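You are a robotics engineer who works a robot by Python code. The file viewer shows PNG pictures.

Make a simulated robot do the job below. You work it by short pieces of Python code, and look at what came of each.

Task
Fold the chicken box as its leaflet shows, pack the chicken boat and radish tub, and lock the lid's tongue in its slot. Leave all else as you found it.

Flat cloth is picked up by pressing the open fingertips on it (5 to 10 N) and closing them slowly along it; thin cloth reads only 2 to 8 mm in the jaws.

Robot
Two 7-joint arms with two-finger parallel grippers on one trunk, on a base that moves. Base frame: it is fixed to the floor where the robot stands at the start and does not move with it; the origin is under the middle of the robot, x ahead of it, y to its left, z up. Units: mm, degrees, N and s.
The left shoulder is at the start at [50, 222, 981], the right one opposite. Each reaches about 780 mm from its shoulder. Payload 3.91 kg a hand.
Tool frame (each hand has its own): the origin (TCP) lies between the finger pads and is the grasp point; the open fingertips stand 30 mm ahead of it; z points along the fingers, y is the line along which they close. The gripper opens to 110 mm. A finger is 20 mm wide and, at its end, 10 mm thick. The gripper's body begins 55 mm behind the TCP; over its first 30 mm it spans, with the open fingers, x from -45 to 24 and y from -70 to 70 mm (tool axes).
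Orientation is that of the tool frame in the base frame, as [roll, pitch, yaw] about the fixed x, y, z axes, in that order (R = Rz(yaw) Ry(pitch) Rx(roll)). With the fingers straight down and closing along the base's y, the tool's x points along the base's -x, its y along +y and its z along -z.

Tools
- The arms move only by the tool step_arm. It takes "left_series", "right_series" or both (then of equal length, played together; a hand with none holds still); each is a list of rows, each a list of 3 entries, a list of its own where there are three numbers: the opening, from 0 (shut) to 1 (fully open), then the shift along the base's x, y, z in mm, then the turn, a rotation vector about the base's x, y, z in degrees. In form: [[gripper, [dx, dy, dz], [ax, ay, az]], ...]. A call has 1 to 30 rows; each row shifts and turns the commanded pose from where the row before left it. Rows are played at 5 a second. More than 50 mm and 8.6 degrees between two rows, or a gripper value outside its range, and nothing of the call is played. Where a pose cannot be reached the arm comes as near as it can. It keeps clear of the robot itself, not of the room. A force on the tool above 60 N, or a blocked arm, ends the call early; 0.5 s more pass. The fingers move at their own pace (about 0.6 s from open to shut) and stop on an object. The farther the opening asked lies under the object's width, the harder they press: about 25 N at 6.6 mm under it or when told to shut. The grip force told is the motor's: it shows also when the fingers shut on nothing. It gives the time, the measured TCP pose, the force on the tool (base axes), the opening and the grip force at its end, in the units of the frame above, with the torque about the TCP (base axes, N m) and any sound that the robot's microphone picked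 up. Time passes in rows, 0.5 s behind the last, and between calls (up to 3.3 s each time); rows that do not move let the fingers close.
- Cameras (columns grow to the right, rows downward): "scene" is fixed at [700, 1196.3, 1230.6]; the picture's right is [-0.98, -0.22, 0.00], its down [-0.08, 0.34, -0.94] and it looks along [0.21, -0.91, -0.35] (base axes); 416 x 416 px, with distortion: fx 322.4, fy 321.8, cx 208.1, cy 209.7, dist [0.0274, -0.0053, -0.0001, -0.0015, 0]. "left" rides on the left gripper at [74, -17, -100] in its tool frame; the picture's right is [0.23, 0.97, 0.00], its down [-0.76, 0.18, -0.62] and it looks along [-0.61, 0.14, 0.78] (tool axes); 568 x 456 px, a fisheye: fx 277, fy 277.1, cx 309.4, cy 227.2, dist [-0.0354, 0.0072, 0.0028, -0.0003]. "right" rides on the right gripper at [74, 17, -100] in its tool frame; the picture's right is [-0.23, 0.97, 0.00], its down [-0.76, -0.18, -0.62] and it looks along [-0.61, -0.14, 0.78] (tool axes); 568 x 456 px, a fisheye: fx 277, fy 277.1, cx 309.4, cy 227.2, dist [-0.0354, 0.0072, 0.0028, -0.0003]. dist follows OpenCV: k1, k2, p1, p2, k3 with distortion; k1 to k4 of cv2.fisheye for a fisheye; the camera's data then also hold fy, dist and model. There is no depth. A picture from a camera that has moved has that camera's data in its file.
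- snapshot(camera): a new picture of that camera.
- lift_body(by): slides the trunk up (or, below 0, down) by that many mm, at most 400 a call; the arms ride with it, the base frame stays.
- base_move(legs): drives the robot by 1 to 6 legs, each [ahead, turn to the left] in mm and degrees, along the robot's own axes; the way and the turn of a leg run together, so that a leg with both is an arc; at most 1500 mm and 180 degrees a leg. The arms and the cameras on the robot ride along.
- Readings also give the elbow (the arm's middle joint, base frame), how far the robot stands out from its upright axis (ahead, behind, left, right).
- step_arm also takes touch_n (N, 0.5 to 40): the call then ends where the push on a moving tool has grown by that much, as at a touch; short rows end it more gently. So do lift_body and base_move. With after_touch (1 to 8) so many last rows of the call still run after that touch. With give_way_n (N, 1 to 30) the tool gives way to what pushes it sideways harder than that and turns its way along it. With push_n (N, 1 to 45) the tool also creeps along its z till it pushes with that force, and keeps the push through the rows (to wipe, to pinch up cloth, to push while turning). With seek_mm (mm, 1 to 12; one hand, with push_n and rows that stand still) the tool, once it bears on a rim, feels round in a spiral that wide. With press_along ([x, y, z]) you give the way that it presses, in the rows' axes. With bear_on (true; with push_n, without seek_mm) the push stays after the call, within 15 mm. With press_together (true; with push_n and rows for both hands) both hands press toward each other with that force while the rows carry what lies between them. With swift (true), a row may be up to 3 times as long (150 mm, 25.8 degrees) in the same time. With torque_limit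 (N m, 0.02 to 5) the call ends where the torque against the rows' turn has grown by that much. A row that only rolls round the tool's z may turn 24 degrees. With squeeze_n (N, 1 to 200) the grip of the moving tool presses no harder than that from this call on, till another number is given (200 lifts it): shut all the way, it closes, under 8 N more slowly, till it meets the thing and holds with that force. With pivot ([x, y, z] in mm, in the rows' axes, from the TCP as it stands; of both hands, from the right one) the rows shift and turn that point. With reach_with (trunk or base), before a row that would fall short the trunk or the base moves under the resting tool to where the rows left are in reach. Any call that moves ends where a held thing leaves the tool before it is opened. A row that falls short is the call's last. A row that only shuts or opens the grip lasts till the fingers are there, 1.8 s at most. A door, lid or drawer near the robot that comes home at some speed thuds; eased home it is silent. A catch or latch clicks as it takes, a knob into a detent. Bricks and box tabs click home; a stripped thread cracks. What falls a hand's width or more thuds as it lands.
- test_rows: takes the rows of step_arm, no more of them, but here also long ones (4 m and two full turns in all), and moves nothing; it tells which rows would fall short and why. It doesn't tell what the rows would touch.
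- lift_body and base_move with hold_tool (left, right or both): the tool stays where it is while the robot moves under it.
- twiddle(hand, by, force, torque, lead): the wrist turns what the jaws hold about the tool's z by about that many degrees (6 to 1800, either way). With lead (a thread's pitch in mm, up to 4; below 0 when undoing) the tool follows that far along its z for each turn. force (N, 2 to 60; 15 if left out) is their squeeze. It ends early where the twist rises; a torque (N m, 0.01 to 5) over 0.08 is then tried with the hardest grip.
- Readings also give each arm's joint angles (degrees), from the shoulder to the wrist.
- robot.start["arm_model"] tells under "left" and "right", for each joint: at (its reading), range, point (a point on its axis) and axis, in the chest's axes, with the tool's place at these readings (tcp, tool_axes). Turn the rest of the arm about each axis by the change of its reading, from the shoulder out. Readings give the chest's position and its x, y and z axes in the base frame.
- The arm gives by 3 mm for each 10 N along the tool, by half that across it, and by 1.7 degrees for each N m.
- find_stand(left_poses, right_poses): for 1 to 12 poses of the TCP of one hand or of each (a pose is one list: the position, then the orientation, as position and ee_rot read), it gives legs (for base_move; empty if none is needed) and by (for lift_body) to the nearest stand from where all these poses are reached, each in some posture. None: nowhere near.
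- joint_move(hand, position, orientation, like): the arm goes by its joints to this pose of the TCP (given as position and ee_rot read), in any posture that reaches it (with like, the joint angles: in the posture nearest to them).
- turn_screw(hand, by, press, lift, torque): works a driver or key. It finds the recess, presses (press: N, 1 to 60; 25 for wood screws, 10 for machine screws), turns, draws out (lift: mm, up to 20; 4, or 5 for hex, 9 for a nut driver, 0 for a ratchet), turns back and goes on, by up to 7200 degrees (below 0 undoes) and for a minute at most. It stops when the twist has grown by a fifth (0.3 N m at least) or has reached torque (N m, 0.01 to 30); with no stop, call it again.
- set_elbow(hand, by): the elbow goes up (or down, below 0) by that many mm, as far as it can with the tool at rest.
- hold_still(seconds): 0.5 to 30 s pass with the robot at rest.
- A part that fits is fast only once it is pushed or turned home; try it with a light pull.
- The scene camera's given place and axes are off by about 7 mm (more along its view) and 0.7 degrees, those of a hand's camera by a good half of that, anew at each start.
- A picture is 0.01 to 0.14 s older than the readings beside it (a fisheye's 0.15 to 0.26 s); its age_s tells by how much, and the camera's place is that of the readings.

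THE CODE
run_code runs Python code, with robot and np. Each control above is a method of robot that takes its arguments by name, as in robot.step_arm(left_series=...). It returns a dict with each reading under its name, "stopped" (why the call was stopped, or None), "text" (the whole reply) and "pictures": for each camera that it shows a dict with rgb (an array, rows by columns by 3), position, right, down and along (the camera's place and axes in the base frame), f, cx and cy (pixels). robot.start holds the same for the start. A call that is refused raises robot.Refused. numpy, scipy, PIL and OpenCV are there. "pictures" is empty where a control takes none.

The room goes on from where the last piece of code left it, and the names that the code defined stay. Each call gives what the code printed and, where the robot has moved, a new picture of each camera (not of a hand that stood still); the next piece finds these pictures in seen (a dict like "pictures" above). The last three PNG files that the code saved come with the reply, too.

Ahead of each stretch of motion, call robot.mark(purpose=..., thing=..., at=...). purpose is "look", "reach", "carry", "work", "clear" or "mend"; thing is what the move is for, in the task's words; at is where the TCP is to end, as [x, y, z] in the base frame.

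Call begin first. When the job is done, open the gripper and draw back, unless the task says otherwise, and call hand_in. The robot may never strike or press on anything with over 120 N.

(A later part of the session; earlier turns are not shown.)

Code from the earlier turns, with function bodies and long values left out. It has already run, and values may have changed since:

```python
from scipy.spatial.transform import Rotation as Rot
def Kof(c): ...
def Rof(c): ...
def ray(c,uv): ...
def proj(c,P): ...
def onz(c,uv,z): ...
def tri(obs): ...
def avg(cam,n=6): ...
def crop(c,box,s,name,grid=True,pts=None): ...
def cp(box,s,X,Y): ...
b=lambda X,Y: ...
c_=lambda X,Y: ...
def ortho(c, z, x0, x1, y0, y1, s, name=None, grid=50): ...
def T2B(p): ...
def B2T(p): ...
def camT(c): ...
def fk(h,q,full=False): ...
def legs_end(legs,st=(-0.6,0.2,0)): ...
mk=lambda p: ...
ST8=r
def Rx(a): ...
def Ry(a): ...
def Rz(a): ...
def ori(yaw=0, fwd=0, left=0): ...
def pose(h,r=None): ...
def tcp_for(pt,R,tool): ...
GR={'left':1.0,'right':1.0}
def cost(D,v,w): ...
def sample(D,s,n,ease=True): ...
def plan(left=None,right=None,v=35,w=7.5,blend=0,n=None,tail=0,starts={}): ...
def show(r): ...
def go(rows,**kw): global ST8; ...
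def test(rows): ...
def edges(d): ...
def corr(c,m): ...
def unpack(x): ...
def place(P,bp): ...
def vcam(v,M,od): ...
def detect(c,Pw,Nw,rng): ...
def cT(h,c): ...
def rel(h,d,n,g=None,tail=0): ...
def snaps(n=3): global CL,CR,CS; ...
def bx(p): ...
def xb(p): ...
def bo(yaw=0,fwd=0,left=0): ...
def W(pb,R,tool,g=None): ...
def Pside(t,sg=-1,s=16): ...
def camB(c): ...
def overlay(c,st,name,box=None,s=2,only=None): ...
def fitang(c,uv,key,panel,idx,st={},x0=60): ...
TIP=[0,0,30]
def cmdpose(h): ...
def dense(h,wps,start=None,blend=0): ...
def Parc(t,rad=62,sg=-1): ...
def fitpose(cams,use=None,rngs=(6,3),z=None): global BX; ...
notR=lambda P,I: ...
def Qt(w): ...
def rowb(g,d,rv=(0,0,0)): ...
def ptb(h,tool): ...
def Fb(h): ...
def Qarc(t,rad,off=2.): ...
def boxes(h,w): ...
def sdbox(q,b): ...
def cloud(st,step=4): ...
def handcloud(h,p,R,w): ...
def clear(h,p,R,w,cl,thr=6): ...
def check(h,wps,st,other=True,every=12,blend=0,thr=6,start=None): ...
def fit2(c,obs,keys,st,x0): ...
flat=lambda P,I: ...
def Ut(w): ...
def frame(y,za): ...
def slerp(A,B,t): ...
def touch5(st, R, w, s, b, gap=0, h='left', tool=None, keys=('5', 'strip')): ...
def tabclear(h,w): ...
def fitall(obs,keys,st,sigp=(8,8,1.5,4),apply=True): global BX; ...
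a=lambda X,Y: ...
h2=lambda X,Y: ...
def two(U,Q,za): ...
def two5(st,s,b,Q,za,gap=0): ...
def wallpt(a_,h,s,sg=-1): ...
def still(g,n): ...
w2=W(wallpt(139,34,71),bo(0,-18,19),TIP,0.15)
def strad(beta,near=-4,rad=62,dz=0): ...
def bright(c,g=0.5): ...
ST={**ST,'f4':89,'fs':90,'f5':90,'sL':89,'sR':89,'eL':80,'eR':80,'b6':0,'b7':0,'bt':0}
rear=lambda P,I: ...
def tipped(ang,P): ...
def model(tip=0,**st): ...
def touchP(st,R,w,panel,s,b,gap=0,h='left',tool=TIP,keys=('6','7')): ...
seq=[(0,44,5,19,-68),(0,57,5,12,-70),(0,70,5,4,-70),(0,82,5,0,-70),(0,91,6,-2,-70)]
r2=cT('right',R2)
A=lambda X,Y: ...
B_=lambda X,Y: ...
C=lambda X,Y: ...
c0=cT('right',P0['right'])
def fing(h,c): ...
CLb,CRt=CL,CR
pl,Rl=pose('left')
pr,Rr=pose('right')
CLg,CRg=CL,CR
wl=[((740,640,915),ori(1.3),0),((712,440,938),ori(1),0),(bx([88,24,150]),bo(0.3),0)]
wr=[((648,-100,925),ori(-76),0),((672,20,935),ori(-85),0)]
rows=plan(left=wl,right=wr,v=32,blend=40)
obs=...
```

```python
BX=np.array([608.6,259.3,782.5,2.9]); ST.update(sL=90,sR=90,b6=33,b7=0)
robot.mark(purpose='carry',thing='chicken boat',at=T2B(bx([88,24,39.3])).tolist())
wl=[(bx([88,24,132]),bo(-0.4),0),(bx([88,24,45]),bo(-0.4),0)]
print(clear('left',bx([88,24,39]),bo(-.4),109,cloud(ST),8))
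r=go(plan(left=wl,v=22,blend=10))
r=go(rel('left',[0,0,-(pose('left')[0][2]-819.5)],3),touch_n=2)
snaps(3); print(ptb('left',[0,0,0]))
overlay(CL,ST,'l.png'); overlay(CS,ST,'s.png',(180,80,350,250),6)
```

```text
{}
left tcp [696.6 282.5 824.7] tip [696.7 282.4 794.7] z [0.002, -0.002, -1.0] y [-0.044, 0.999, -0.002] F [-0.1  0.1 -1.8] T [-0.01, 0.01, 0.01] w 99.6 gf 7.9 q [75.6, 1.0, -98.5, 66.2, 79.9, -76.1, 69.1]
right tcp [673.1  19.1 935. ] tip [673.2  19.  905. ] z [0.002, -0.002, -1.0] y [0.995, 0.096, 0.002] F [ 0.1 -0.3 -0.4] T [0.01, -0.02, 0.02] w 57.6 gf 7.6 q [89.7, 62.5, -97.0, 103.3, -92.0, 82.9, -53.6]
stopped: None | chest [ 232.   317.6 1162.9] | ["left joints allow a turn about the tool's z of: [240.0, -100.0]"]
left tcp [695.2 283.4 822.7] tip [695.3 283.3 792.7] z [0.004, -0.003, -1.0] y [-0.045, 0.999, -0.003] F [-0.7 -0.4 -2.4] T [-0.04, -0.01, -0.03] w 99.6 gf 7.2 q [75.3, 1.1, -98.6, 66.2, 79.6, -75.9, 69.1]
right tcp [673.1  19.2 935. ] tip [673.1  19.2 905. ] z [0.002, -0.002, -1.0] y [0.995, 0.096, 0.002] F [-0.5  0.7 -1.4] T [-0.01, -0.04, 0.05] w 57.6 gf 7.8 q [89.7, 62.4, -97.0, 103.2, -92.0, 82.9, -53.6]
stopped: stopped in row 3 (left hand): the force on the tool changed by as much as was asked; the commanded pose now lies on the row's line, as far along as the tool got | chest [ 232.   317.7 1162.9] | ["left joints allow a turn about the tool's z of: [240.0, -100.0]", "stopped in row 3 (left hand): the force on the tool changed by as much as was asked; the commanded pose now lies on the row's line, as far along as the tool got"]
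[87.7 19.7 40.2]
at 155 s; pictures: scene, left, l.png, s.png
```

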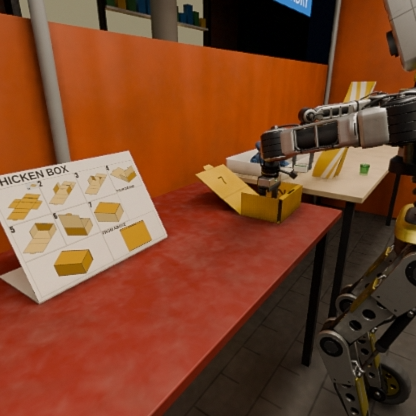

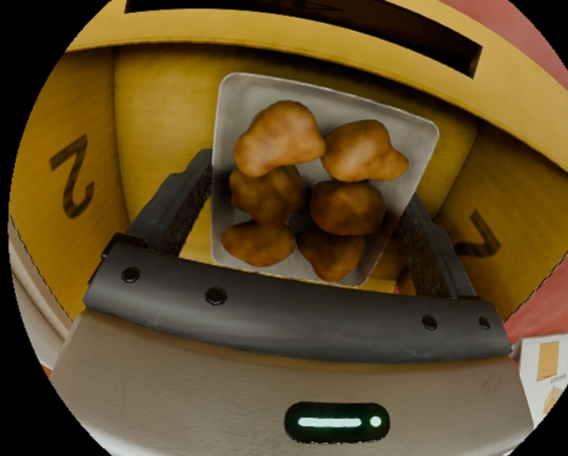

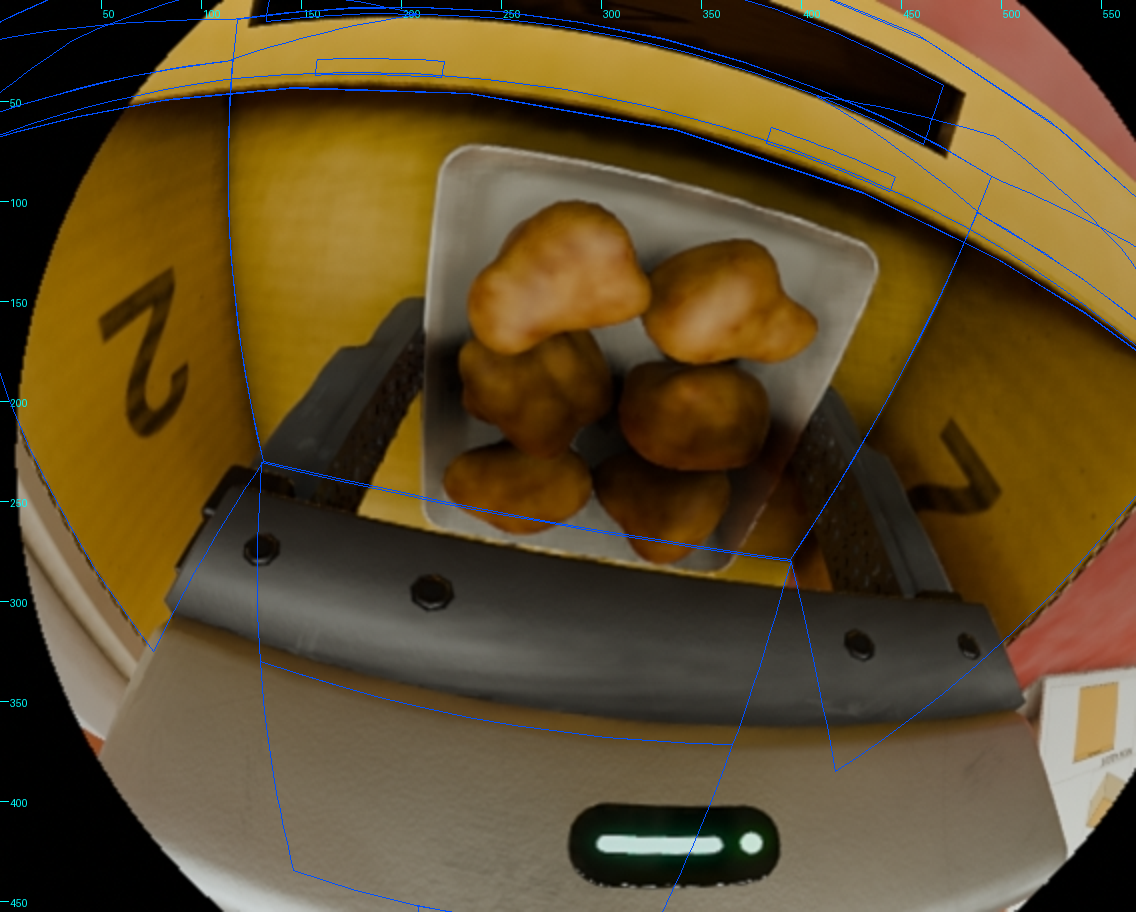

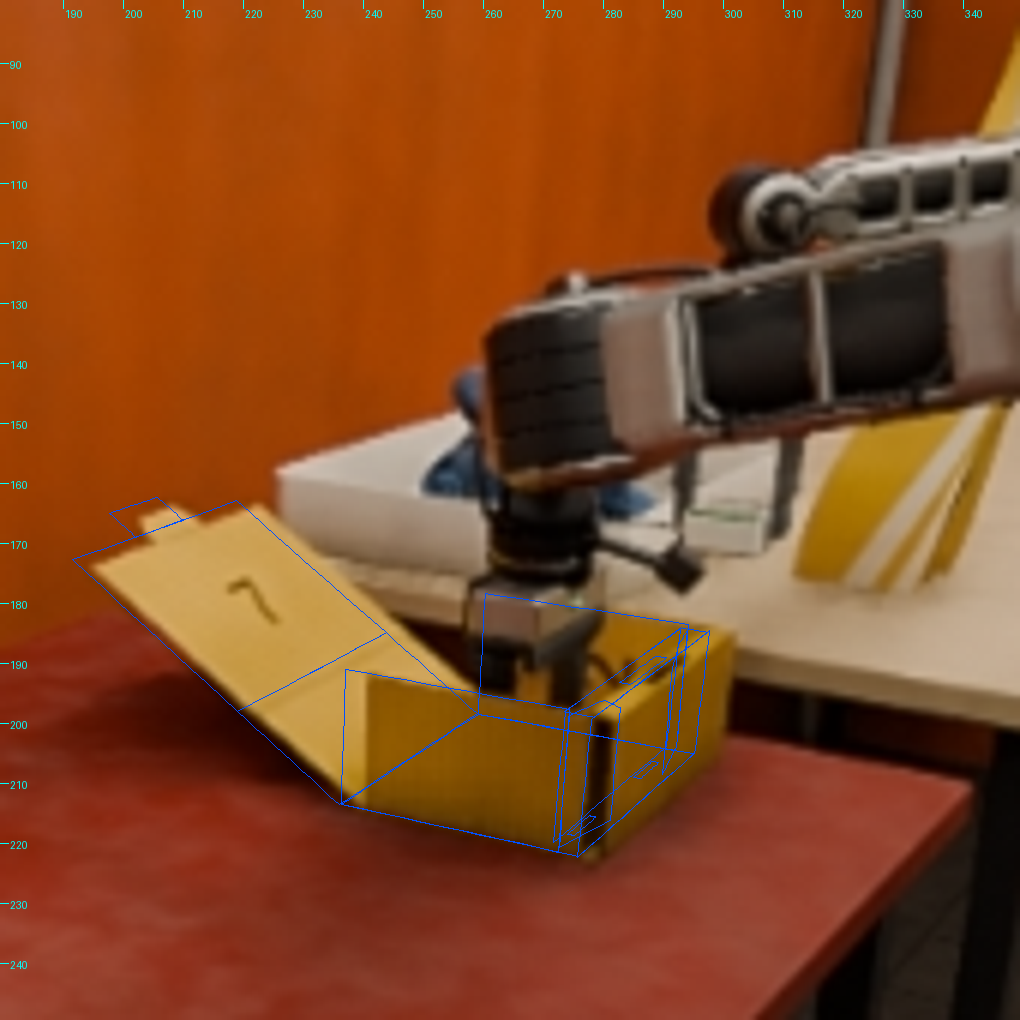

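```python
pl,Rl=pose('left')
RA=bo(55,20,-72)
w0=touchP(ST,RA,0,'7',62,88,gap=7); print(xb(w0[0]+RA[:,2]*30))
side=(w0[0]-RA[:,2]*45,RA,0)
p0=pl+[0,0,-1.5]
wl=[(p0+[0,0,118],Rl,0.98),W([150,150,135],slerp(Rl,RA,.35),TIP,0.5),W([235,160,90],slerp(Rl,RA,.85),TIP,0),side]
wr=[(bx([89,-67.5,150]),bo(-90),0)]
GR0=dict(GR); GR['left']=0.98
rows=plan(left=wl,right=wr,blend=25,starts={'left':(p0,Rl)})
check('left',wl,ST,blend=25,other=False); GR.update(GR0)
rows['left_series']=[[0,[0,0,-1.5],[0,0,0]]]+still(0.98,2)+rows['left_series']
rows['right_series']=still(0,3)+rows['right_series']
test(rows)
def sim(rows):
    out={}
    for h in('left','right'):
        p,R=cmdpose(h); L=[]
        for g,d,rv in rows.get(h+'_series',[]):
            p=p+B2T(d); R=Rot.from_rotvec(B2T(rv),degrees=True).as_matrix()@R; L.append((p,R,g*110))
        out[h]=L
    n=max(len(x) for x in out.values())
    for h in out:
        if not out[h]: out[h]=[(*pose(h),ST8[h+'_grip_width'])]*n
    return out
from scipy.spatial import cKDTree
def handgap(rows):
    S=sim(rows); return [int(cKDTree(handcloud('left',*l)).query(handcloud('right',*r))[0].min()) for l,r in zip(S['left'],S['right'])]
print(handgap(rows)); print([ (l[0]-l[1][:,2]*190).round().tolist() for l in sim(rows)['left'][-6:]])
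```

```text
[304.6  88.   56.4]
{'left_series': 21, 'right_series': 21} every row is in reach
[124, 124, 124, 119, 100, 79, 69, 89, 113, 141, 171, 191, 199, 199, 200, 201, 204, 206, 202, 191, 186]
[[773.0, 592.0, 1028.0], [775.0, 604.0, 1006.0], [777.0, 614.0, 983.0], [785.0, 613.0, 957.0], [799.0, 601.0, 930.0], [806.0, 595.0, 917.0]]
at 155 s; pictures: scene
```

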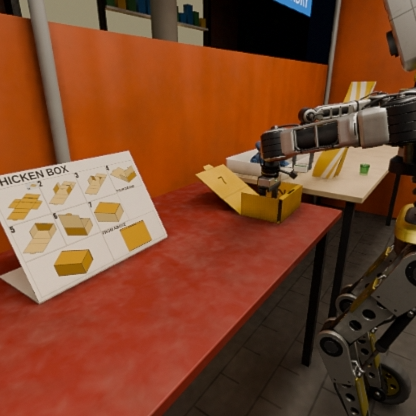

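```python
first={'left_series':rows['left_series'][:2]}
robot.mark(purpose='clear',thing='chicken boat',at=T2B(p0).tolist())
r=go(first)
rest={k:v[3:] for k,v in rows.items()}
if r['left_grip_width']>104:
    robot.mark(purpose='carry',thing='radish tub',at=T2B(bx([89,-67.5,37])).tolist())
    r=go(rest)
snaps(3)
overlay(CL,ST,'l.png'); overlay(CR,ST,'r.png'); overlay(CS,ST,'s.png',(140,80,350,250),5)
```

```text
left tcp [697.6 283.6 820.8] tip [697.7 283.5 790.8] z [0.004, -0.003, -1.0] y [-0.045, 0.999, -0.003] F [ 0.8 -0.5 -1.3] T [0.02, 0.03, 0.02] w 107.9 gf 0.0 q [75.1, 1.0, -98.6, 65.7, 79.6, -75.7, 68.7]
right tcp [673.   19.1 935.1] tip [673.1  19.1 905.1] z [0.002, -0.002, -1.0] y [0.995, 0.096, 0.002] F [ 0.6 -0.2  0.1] T [0.02, -0.01, 0.01] w 57.6 gf 7.1 q [89.7, 62.4, -97.0, 103.2, -92.0, 82.9, -53.6]
stopped: None | chest [ 231.9  317.6 1162.9] | ["left joints allow a turn about the tool's z of: [240.0, -100.0]"]
left tcp [878.7 430.3 858.8] tip [890.3 404.1 850. ] z [0.386, -0.875, -0.293] y [-0.767, -0.128, -0.628] F [-0.2  0.2 -0.3] T [0.01, -0.02, -0.03] w 44.8 gf 0.1 q [59.8, 10.5, -49.6, 15.7, 130.8, -61.8, 34.7]
right tcp [699.9 198.3 932.9] tip [700.1 198.3 902.9] z [0.007, 0.0, -1.0] y [0.999, 0.052, 0.007] F [ 0.2  0.5 -0.8] T [0.01, 0.04, 0.0] w 57.6 gf 7.7 q [87.8, 33.3, -94.6, 94.5, -92.7, 84.1, -30.6]
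stopped: None | chest [ 232.   317.7 1163.2] | ["left joints allow a turn about the tool's z of: [200.0, -140.0]", "right joints allow a turn about the tool's z of: [200.0, -140.0]"]
at 164 s; pictures: scene, right, left, l.png, r.png, s.png
```

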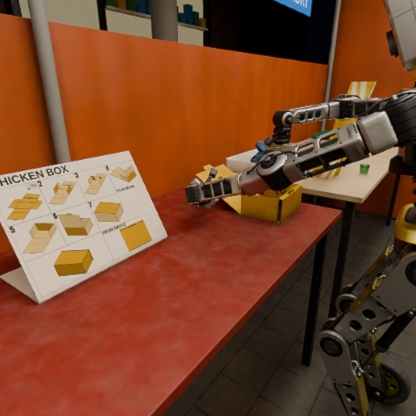

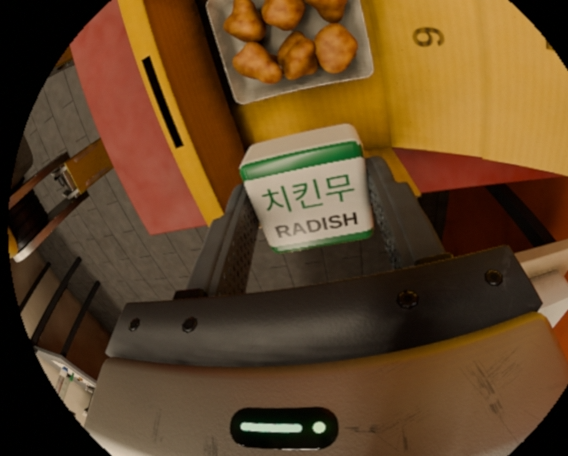

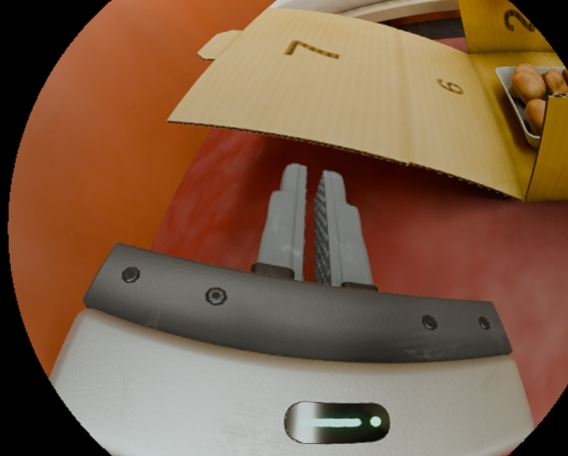

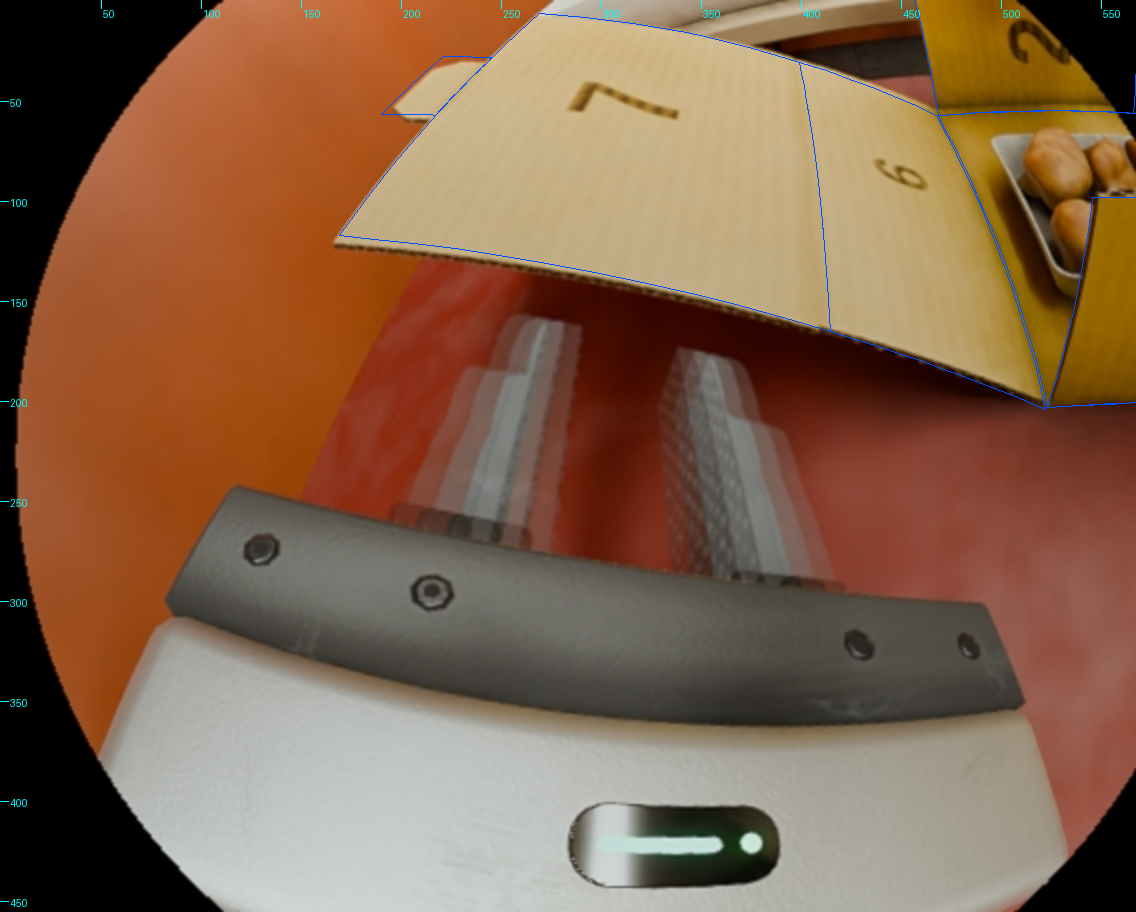

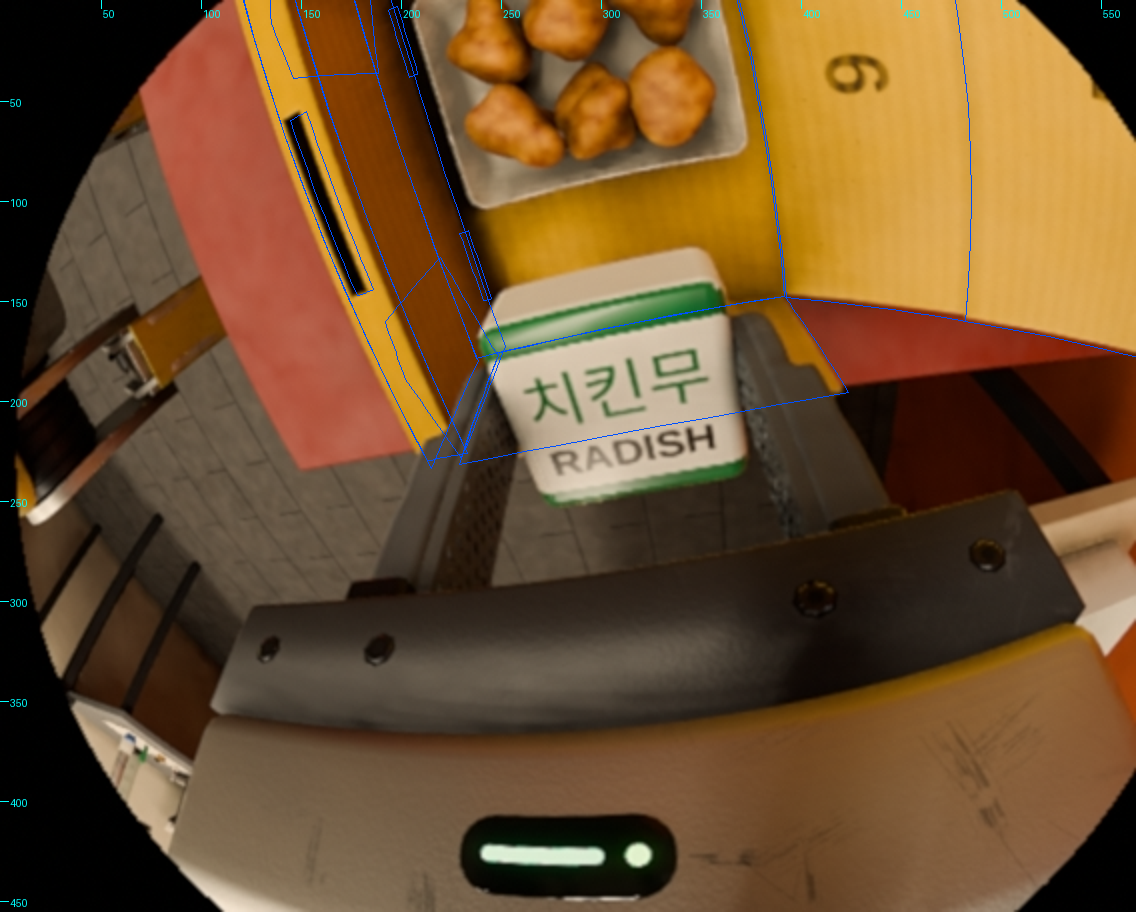

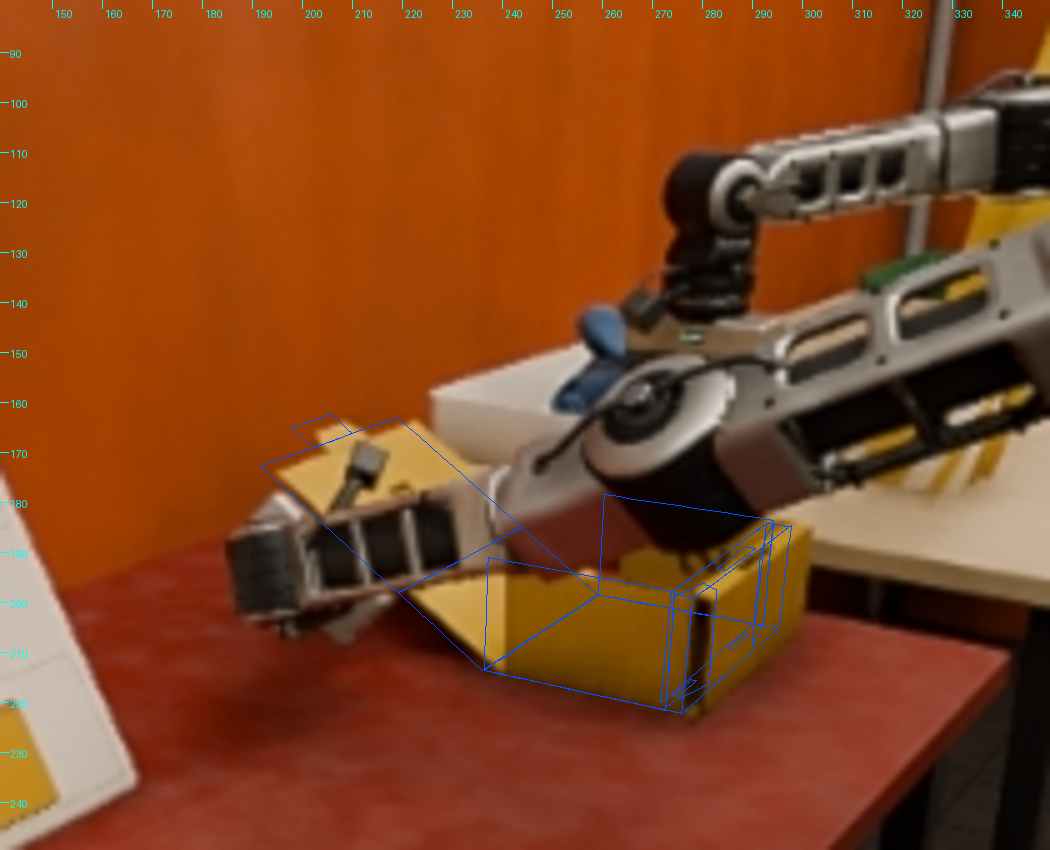

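```python
print('boat edge',xb(onz(CR,[h2(490,207),h2(600,180),h2(730,158)],806.5)).round(1).tolist())
print('boat rear/front',xb(onz(CR,[h2(746,130),h2(723,10),h2(465,190),h2(415,15)],806.5)).round(1).tolist())
print('side top',xb(onz(CR,[h2(843,391),h2(518,457)],872.5)).round(1).tolist())
pr,Rr=pose('right'); print('tub',xb(onz(CR,[h2(480,340),h2(720,285),h2(745,470),h2(550,505)],pr[2]-9.2)).round(1).tolist(),xb(pr))
```

```text
boat edge [[38.5, -28.6, 24.0], [84.8, -29.3, 24.0], [137.6, -29.9, 24.0]]
boat rear/front [[146.1, -18.9, 24.0], [146.7, 33.0, 24.0], [30.6, -18.2, 24.0], [32.2, 63.0, 24.0]]
side top [[156.8, -105.4, 90.0], [36.1, -108.3, 90.0]]
tub [[58.6, -38.3, 141.2], [111.4, -37.4, 141.2], [111.7, -88.4, 141.2], [59.5, -88.8, 141.2]] [ 88.1 -65.5 150.4]
at 164 s; pictures: none, as the robot has not moved
```

```python
robot.mark(purpose='carry',thing='radish tub',at=T2B(bx([90,-69.3,37])).tolist())
print(clear('right',bx([90,-69.3,35]),bo(-90),72,cloud(ST),8))
r=go(plan(right=[(bx([90,-69.3,130]),bo(-90),0),(bx([90,-69.3,44]),bo(-90),0)],v=24,blend=10))
r=go(rel('right',[0,0,-(pose('right')[0][2]-816.5)],4),touch_n=3)
snaps(3); print(ptb('right',[0,0,0]))
overlay(CR,ST,'r.png')
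```

```text
{'base:tip+': 5.0, 'base:tip-': 5.0, 'sideR:motor': 5.0, 'strip:rail': 4.4, '5:rail': 4.4, 'tableplane': 7.5}
left tcp [879.3 430.1 858.7] tip [890.9 403.9 849.8] z [0.387, -0.874, -0.295] y [-0.768, -0.128, -0.627] F [ 0.3 -0.9  0.2] T [-0.03, -0.02, -0.01] w 0.0 gf 0.0 q [60.4, 9.6, -49.4, 13.4, 130.8, -62.5, 33.9]
right tcp [702.  194.7 826.2] tip [701.9 194.7 796.2] z [-0.003, -0.0, -1.0] y [0.999, 0.051, -0.003] F [ 0.2 -0.2  0. ] T [-0.02, 0.04, 0.02] w 57.6 gf 7.4 q [77.7, 30.4, -100.3, 86.7, -99.8, 73.2, -33.2]
stopped: None | chest [ 232.5  317.7 1165.5] | ["right joints allow a turn about the tool's z of: [210.0, -140.0]"]
left tcp [879.2 430.2 858.6] tip [890.8 404.  849.7] z [0.387, -0.874, -0.295] y [-0.768, -0.128, -0.627] F [ 0.4 -0.1 -0.2] T [-0.01, 0.02, 0.0] w 0.0 gf 0.0 q [60.4, 9.6, -49.4, 13.4, 130.8, -62.5, 33.9]
right tcp [700.3 193.7 826.4] tip [700.2 193.8 796.4] z [-0.004, 0.002, -1.0] y [0.999, 0.051, -0.003] F [-0.2 -0.3  0.8] T [0.04, -0.04, 0.0] w 57.6 gf 8.2 q [77.6, 30.5, -100.3, 86.8, -100.0, 73.0, -33.2]
stopped: stopped in row 3 (right hand): the force on the tool changed by as much as was asked; the commanded pose now lies on the row's line, as far along as the tool got | chest [ 232.4  317.7 1165.4] | ["right joints allow a turn about the tool's z of: [210.0, -140.0]", "stopped in row 3 (right hand): the force on the tool changed by as much as was asked; the commanded pose now lies on the row's line, as far along as the tool got"]
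[ 88.2 -70.1  43.9]
at 166 s; pictures: scene, right, r.png
```

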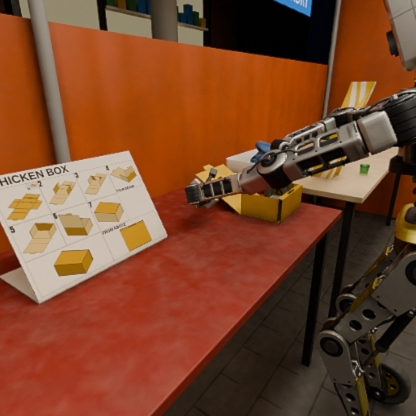

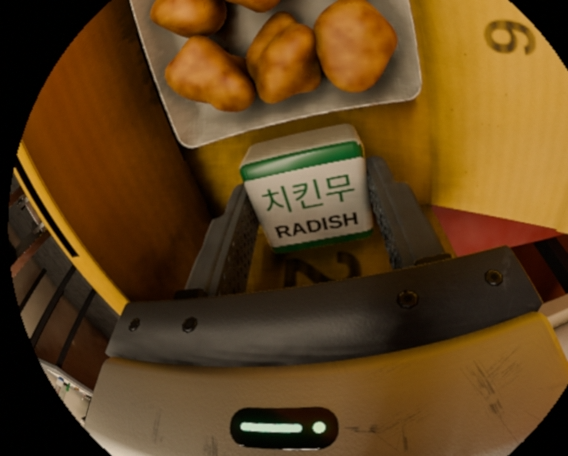

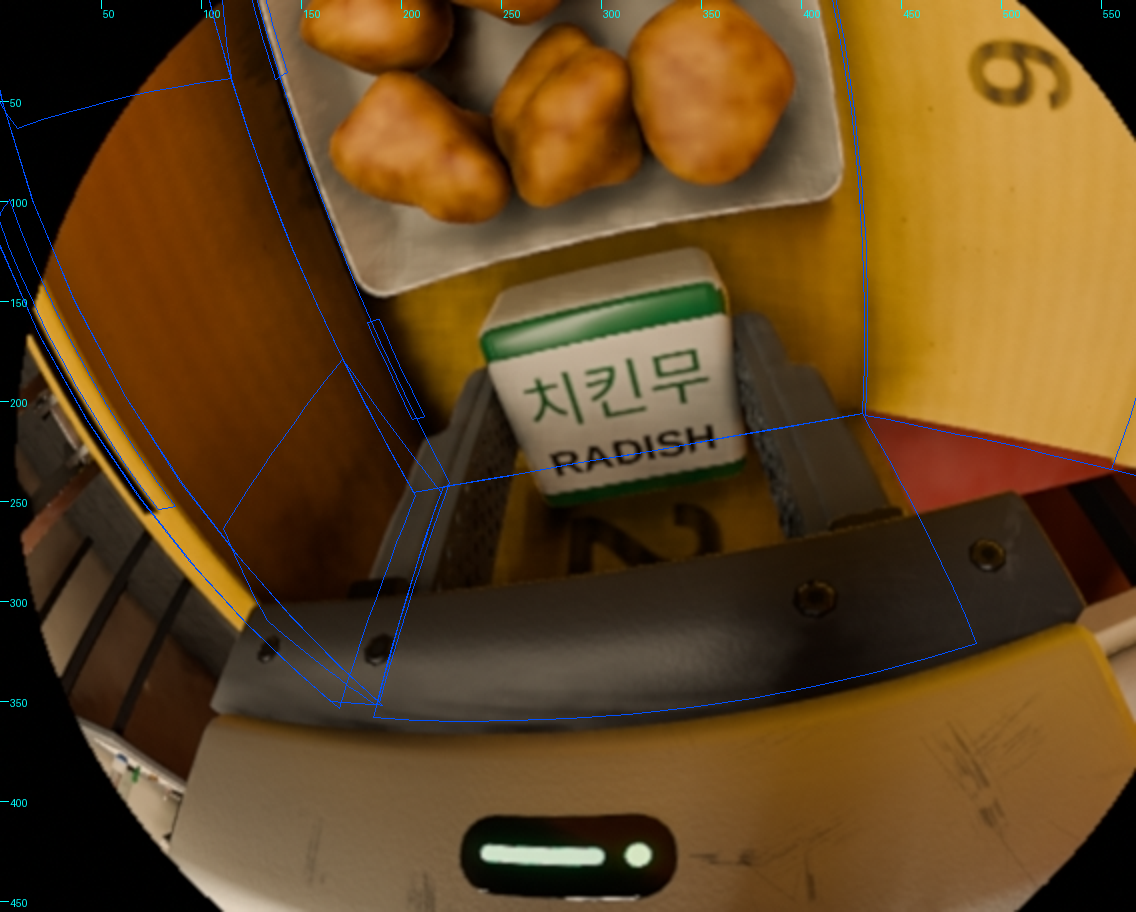

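```python
print('wood corner',tri([(CRt,h2(168,101)),(c0,h2(616,277))]))
print('tub bottom corner',tri([(CRt,cp((170,80),4,680,75)),(CRg,cp((130,60),3,665,193))]), tri([(CRt,cp((170,80),4,405,135)),(CRg,cp((130,60),3,362,254))]))
# bottom edge on planes x=const of the tool
pr,Rr=pose('right')
for X in (27,29,31):
    d=ray(CR,h2(600,266))[0]@Rr; o=(CR['position']-pr)@Rr; print(X,(o+d*(X-o[0])/d[0]).round(1))
crop(bright(CR,.6),(200,90,440,300),4.5,'r.png')
```

```text
wood corner (array([423.5, -50.5, 800.8]), [1.2, 1.2])
tub bottom corner (array([ 655.9, -108.5,  792.2]), [0.1, 0.1]) (array([ 602.9, -123.3,  801.3]), [1.3, 1.3])
27 [27.  -2.4 45.7]
29 [29.  -1.7 39.5]
31 [31.  -1.1 33.3]
at 166 s; pictures: r.png
```

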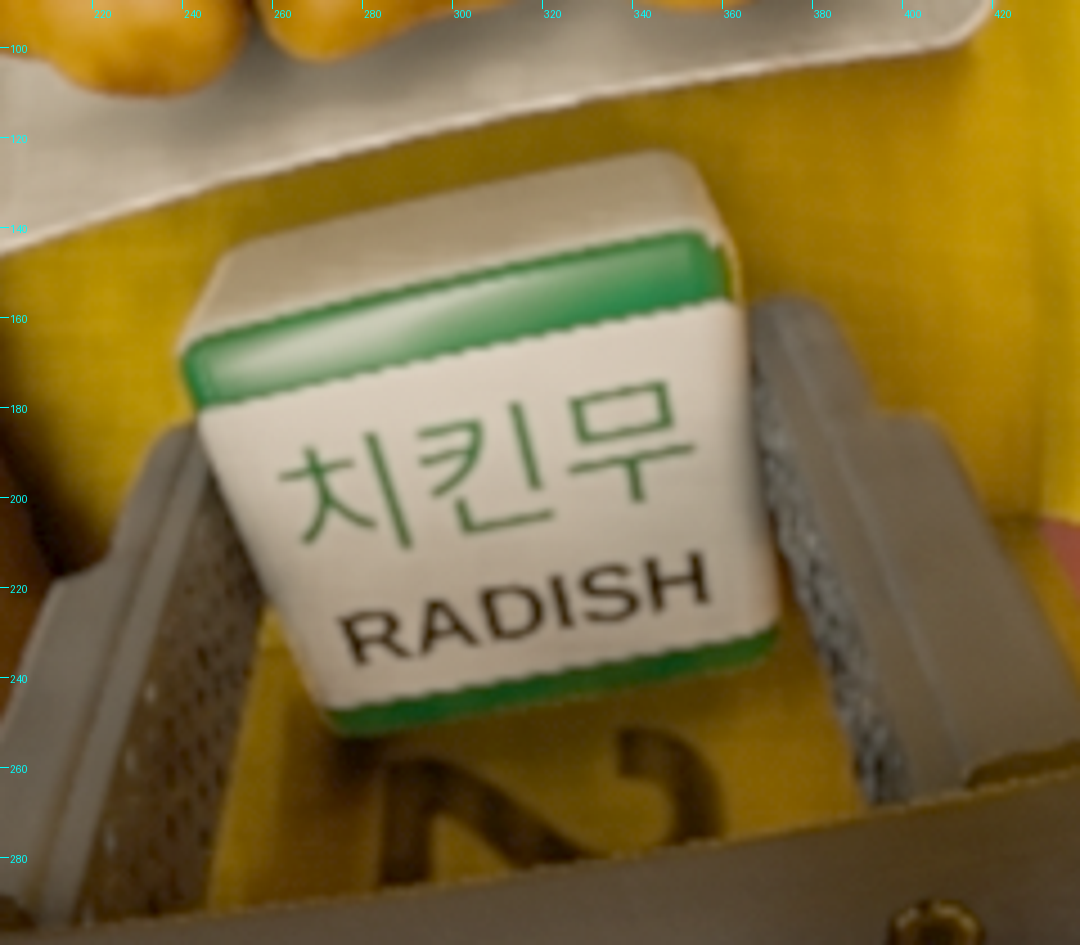

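```python
am=robot.start['arm_model']['right']; print([j['range'] for j in (am['joints'] if 'joints' in am else am)])
def crease(st): m=model(**st)['7']; return (m[2]+m[3])/2
stT={**ST,'b6':79,'b7':6}; C0=crease(stT); print(C0)
def Wc(C,tilt,d,g): return W(C,bo(-90,tilt,0),[0,0,30+d],g)
pr,Rr=pose('right')
wr=[(pr+[0,0,85],Rr,0.66),W([110,-35,215],bo(-90,10,0),TIP,0.5),Wc(C0,14,48,0.36)]
seq=[((33,0),RA,62,88,6),((42,2),bo(55,20,-72),78,88,0),((52,3),bo(55,17,-73),95,88,0),((62,4),bo(55,13,-74),110,87,0),((71,5),bo(55,9,-75),120,86,0),((79,6),bo(55,4,-75),125,85,0)]
wl=[touchP({**ST,'b6':f[0],'b7':f[1]},R,0,'7',s,b,gap=g) for f,R,s,b,g in seq]
for w in wl: print(xb(w[0]+w[1][:,2]*30).round(1),(w[0]-w[1][:,2]*190).round())
GR0=dict(GR); GR['right']=0.66
rows=plan(left=wl,right=wr,blend=12,v=28); test(rows); print(handgap(rows))
w2=wr+[Wc(C0,14,12,0.36)]+[Wc(C0,t,12,0) for t in range(20,91,10)]+[Wc(C0+[0,0,-37],90,12,0.4)]
r2=plan(right=w2,v=60,w=12); test(r2)
GR.update(GR0)
```

```text
Traceback (most recent call last):
  File "code96", line 1, in <module>
    am=robot.start['arm_model']['right']; print([j['range'] for j in (am['joints'] if 'joints' in am else am)])
                                                 ~^^^^^^^^^
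TypeError: string indices must be integers, not 'str'
at 166 s; pictures: none, as the robot has not moved
```

```python
print({k:(v['range'] if isinstance(v,dict) and 'range' in v else v) for k,v in am.items()})
def crease(st): m=model(**st)['7']; return (m[2]+m[3])/2
stT={**ST,'b6':79,'b7':6}; C0=crease(stT); print(C0)
def Wc(C,tilt,d,g): return W(C,bo(-90,tilt,0),[0,0,30+d],g)
pr,Rr=pose('right')
wr=[(pr+[0,0,85],Rr,0.66),W([110,-35,215],bo(-90,10,0),TIP,0.5),Wc(C0,14,48,0.36)]
seq=[((33,0),RA,62,88,6),((42,2),bo(55,20,-72),78,88,0),((52,3),bo(55,17,-73),95,88,0),((62,4),bo(55,13,-74),110,87,0),((71,5),bo(55,9,-75),120,86,0),((79,6),bo(55,4,-75),125,85,0)]
wl=[touchP({**ST,'b6':f[0],'b7':f[1]},R,0,'7',s,b,gap=g) for f,R,s,b,g in seq]
for w in wl: print(xb(w[0]+w[1][:,2]*30).round(1),(w[0]-w[1][:,2]*190).round())
GR0=dict(GR); GR['right']=0.66
rows=plan(left=wl,right=wr,blend=12,v=28); test(rows); print(handgap(rows))
w2=wr+[Wc(C0,14,12,0.36)]+[Wc(C0,t,12,0) for t in range(20,91,10)]+[Wc(C0+[0,0,-37],90,12,0.4)]
r2=plan(right=w2,v=60,w=12); test(r2)
GR.update(GR0)
```

```text
{'at': [100.41, 49.86, -66.05, 115.06, -68.71, 115.16, -108.52], 'range': [[-66.0, 170.0], [-23.0, 147.0], [-147.0, 147.0], [2.0, 144.0], [-164.0, 164.0], [-115.0, 115.0], [-172.0, 172.0]], 'point': [[50.0, -157.8, 0.0], [50.0, -222.2, 0.0], [106.6, -290.5, 10.4], [251.0, -438.0, 45.2], [294.1, -367.8, 91.1], [350.4, -199.9, 174.6], [350.4, -199.8, 119.6]], 'axis': [[0.0, -1.0, 0.0], [0.1806, 0.0, -0.9835], [0.6341, -0.7645, 0.1165], [-0.4704, -0.2617, 0.8428], [0.2874, 0.8575, 0.4267], [-0.9482, 0.3177, 0.0003], [0.0002, 0.0017, -1.0]], 'slides': [False, False, False, False, False, False, False], 'tcp': [350.5, -199.5, -15.4], 'tool_axes': [[-1.0, 0.0001, -0.0002], [0.0001, 1.0, 0.0017], [0.0002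, 0.0017, -1.0]]}
[190.5   0.  240.8]
[304.1  88.   57.2] [823. 555. 904.]
[300.4  88.   96.4] [819. 555. 943.]
[291.2  88.  133.8] [821. 560. 978.]
[270.7  87.  169.4] [ 815.  563. 1011.]
[242.6  86.  195.5] [ 802.  565. 1034.]
[210.5  85.  210.9] [ 788.  566. 1050.]
{'left_series': 13, 'right_series': 13} left hand would fall short: row 1, 2 (row 1: the arm is stretched; short by 5.0 mm and 0.0 degrees; another posture of the arm reaches the last pose; with reach_with the robot looks for a place from which the rows are in reach)
[172, 159, 151, 150, 146, 143, 141, 138, 131, 119, 107, 101, 99]
{'right_series': 16} right hand would fall short: row 14, 15, 16 (row 14: joint 3, 5 at its end (1 is at the shoulder); short by 4.0 mm and 4.0 degrees; another posture of the arm reaches the last pose; with reach_with the robot looks for a place from which the rows are in reach)
at 166 s; pictures: scene
```

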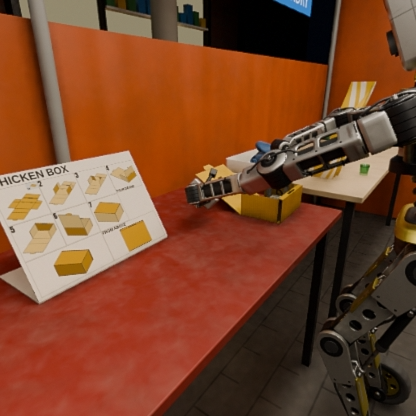

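```python
seq=[((33,0),bo(55,27,-70),58,90,6),((42,2),bo(55,25,-71),76,88,0),((52,3),bo(55,20,-73),94,88,0),((62,4),bo(55,14,-74),110,87,0),((71,5),bo(55,9,-75),120,86,0),((79,6),bo(55,3,-75),125,85,0)]
wl=[touchP({**ST,'b6':f[0],'b7':f[1]},R,0,'7',s,b,gap=g) for f,R,s,b,g in seq]
for w,q in zip(wl,seq): print(xb(w[0]+w[1][:,2]*30).round(1),(w[0]-w[1][:,2]*190).round(),clear('left',w[0],w[1],0,cloud({**ST,'b6':q[0][0],'b7':q[0][1]}),10))
check('left',wl[:1],ST,other=False)
GR0=dict(GR); GR['right']=0.66
rows=plan(left=wl,right=wr,blend=12,v=28); test(rows); print(handgap(rows))
S=sim(rows)
for l,r_ in zip(S['left'],S['right']):
    t=xb(l[0]+l[1][:,2]*30); f=np.interp(t[2],[xb(w[0]+w[1][:,2]*30)[2] for w in wl],[q[0][0] for q in seq])
    print(round(f),xb(r_[0]+r_[1][:,2]*30).round(),clear('right',*r_,cloud({**ST,'b6':f,'b7':(f-33)/7.5}),25))
w2=wr+[Wc(C0,14,15,0.36)]+[Wc(C0,t,15,0) for t in range(25,66,10)]+[Wc(C0+[0,0,-30],65,15,0.3)]
r2=plan(right=w2,v=60,w=12); test(r2)
GR.update(GR0)
```

```text
[301.8  90.   53.3] [796. 543. 903.] {'7:fing+': 7.9, '7:tip-': 9.9, '7:fing-': 7.0}
[300.7  88.   93.2] [802. 546. 941.] {'7:tip+': 5.9, '7:fing+': 1.2, '7:tip-': 6.3, '7:fing-': 2.9}
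[291.9  88.  132.1] [810. 556. 975.] {'7:tip+': 5.4, '7:fing+': 1.3, '7:tip-': 8.1, '7:fing-': 5.7}
[271.2  87.  169.2] [ 812.  562. 1011.] {'7:tip+': 5.4, '7:fing+': 1.2, '7:fing-': 8.5}
[242.6  86.  195.5] [ 802.  565. 1034.] {'7:tip+': 5.9, '7:fing+': 1.3}
[210.  85. 211.] [ 792.  566. 1050.] {'7:tip+': 6.1, '7:fing+': 1.3}
{'left_series': 13, 'right_series': 13} every row is in reach
[168, 148, 136, 138, 137, 137, 137, 136, 130, 119, 107, 102, 99]
35 [ 88. -70.  27.] {'sideR:rail': 24.8, 'strip:fing-': 19.6, 'strip:rail': 24.8, '5:tip-': 24.3, '5:fing-': 18.8, '5:rail': 24.8}
34 [ 88. -70.  53.] {'strip:fing-': 19.5, '5:tip-': 24.7, '5:fing-': 19.3}
35 [ 88. -70.  79.] {}
39 [ 89. -68. 104.] {}
44 [ 94. -61. 129.] {}
49 [ 98. -54. 153.] {}
54 [103. -46. 178.] {}
58 [108. -39. 203.] {}
63 [119. -30. 225.] {}
68 [136. -22. 242.] {}
72 [153. -13. 260.] {}
77 [170.  -4. 278.] {'tongue:tip+': 20.7}
79 [179.  -0. 287.] {}
{'right_series': 13} every row is in reach
at 166 s; pictures: scene
```

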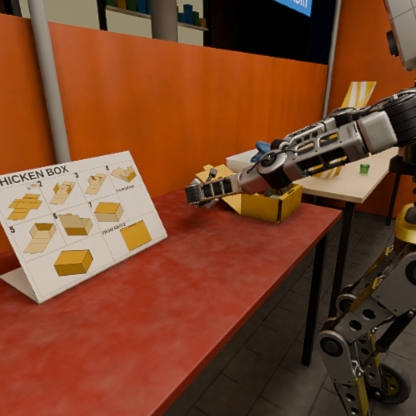

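```python
robot.mark(purpose='clear',thing='radish tub',at=T2B(pr).tolist())
r=go({'right_series':still(0.66,1)},squeeze_n=200)
if r['right_grip_width']>68:
    rows=plan(left=wl,right=wr,blend=12,v=26)
    robot.mark(purpose='work',thing='lid of the chicken box',at=T2B(wl[-1][0]).tolist())
    r=go(rows,squeeze_n=200)
snaps(3)
overlay(CL,stT,'l.png'); overlay(CR,stT,'r.png'); overlay(CS,stT,'s.png',(160,50,350,250),5)
```

```text
left tcp [879.3 430.2 858.8] tip [890.9 404.  849.9] z [0.387, -0.874, -0.295] y [-0.768, -0.128, -0.627] F [ 0.8 -0.   0. ] T [-0.01, -0.02, -0.01] w 0.0 gf 0.0 q [60.4, 9.6, -49.4, 13.4, 130.8, -62.5, 33.9]
right tcp [700.2 193.7 826.4] tip [700.1 193.7 796.4] z [-0.004, 0.002, -1.0] y [0.999, 0.051, -0.003] F [-0.   0.3 -0.1] T [0.02, 0.02, 0.0] w 72.7 gf 0.0 q [77.6, 30.5, -100.3, 86.8, -100.0, 73.0, -33.2]
stopped: None | chest [ 232.4  317.7 1165.5] | ['left_mean force: [0.24, -0.17, 0.06]', 'right_mean force: [-0.03, -0.16, 0.25]', "right joints allow a turn about the tool's z of: [210.0, -140.0]"]
left tcp [ 809.7  384.1 1002.8] tip [812.6 355.3 995. ] z [0.095, -0.961, -0.259] y [-0.825, 0.07, -0.561] F [ 0.1 -0.3  0.7] T [0.01, 0.01, -0.01] w 0.0 gf 0.1 q [61.3, 27.0, -55.5, 60.3, 129.1, -62.9, 66.5]
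right tcp [ 782.8  267.  1100.3] tip [ 790.   267.2 1071.2] z [0.238, 0.007, -0.971] y [0.97, 0.049, 0.239] F [-0.2 -0.4  0. ] T [0.01, -0.02, 0.01] w 38.9 gf 0.1 q [102.8, 16.5, -86.8, 72.1, -91.7, 92.3, -36.2]
stopped: None | chest [ 232.2  318.6 1165.3] | ["left joints allow a turn about the tool's z of: [240.0, -120.0]", "right joints allow a turn about the tool's z of: [210.0, -130.0]"]
at 170 s; pictures: scene, right, left, l.png, r.png, s.png
```

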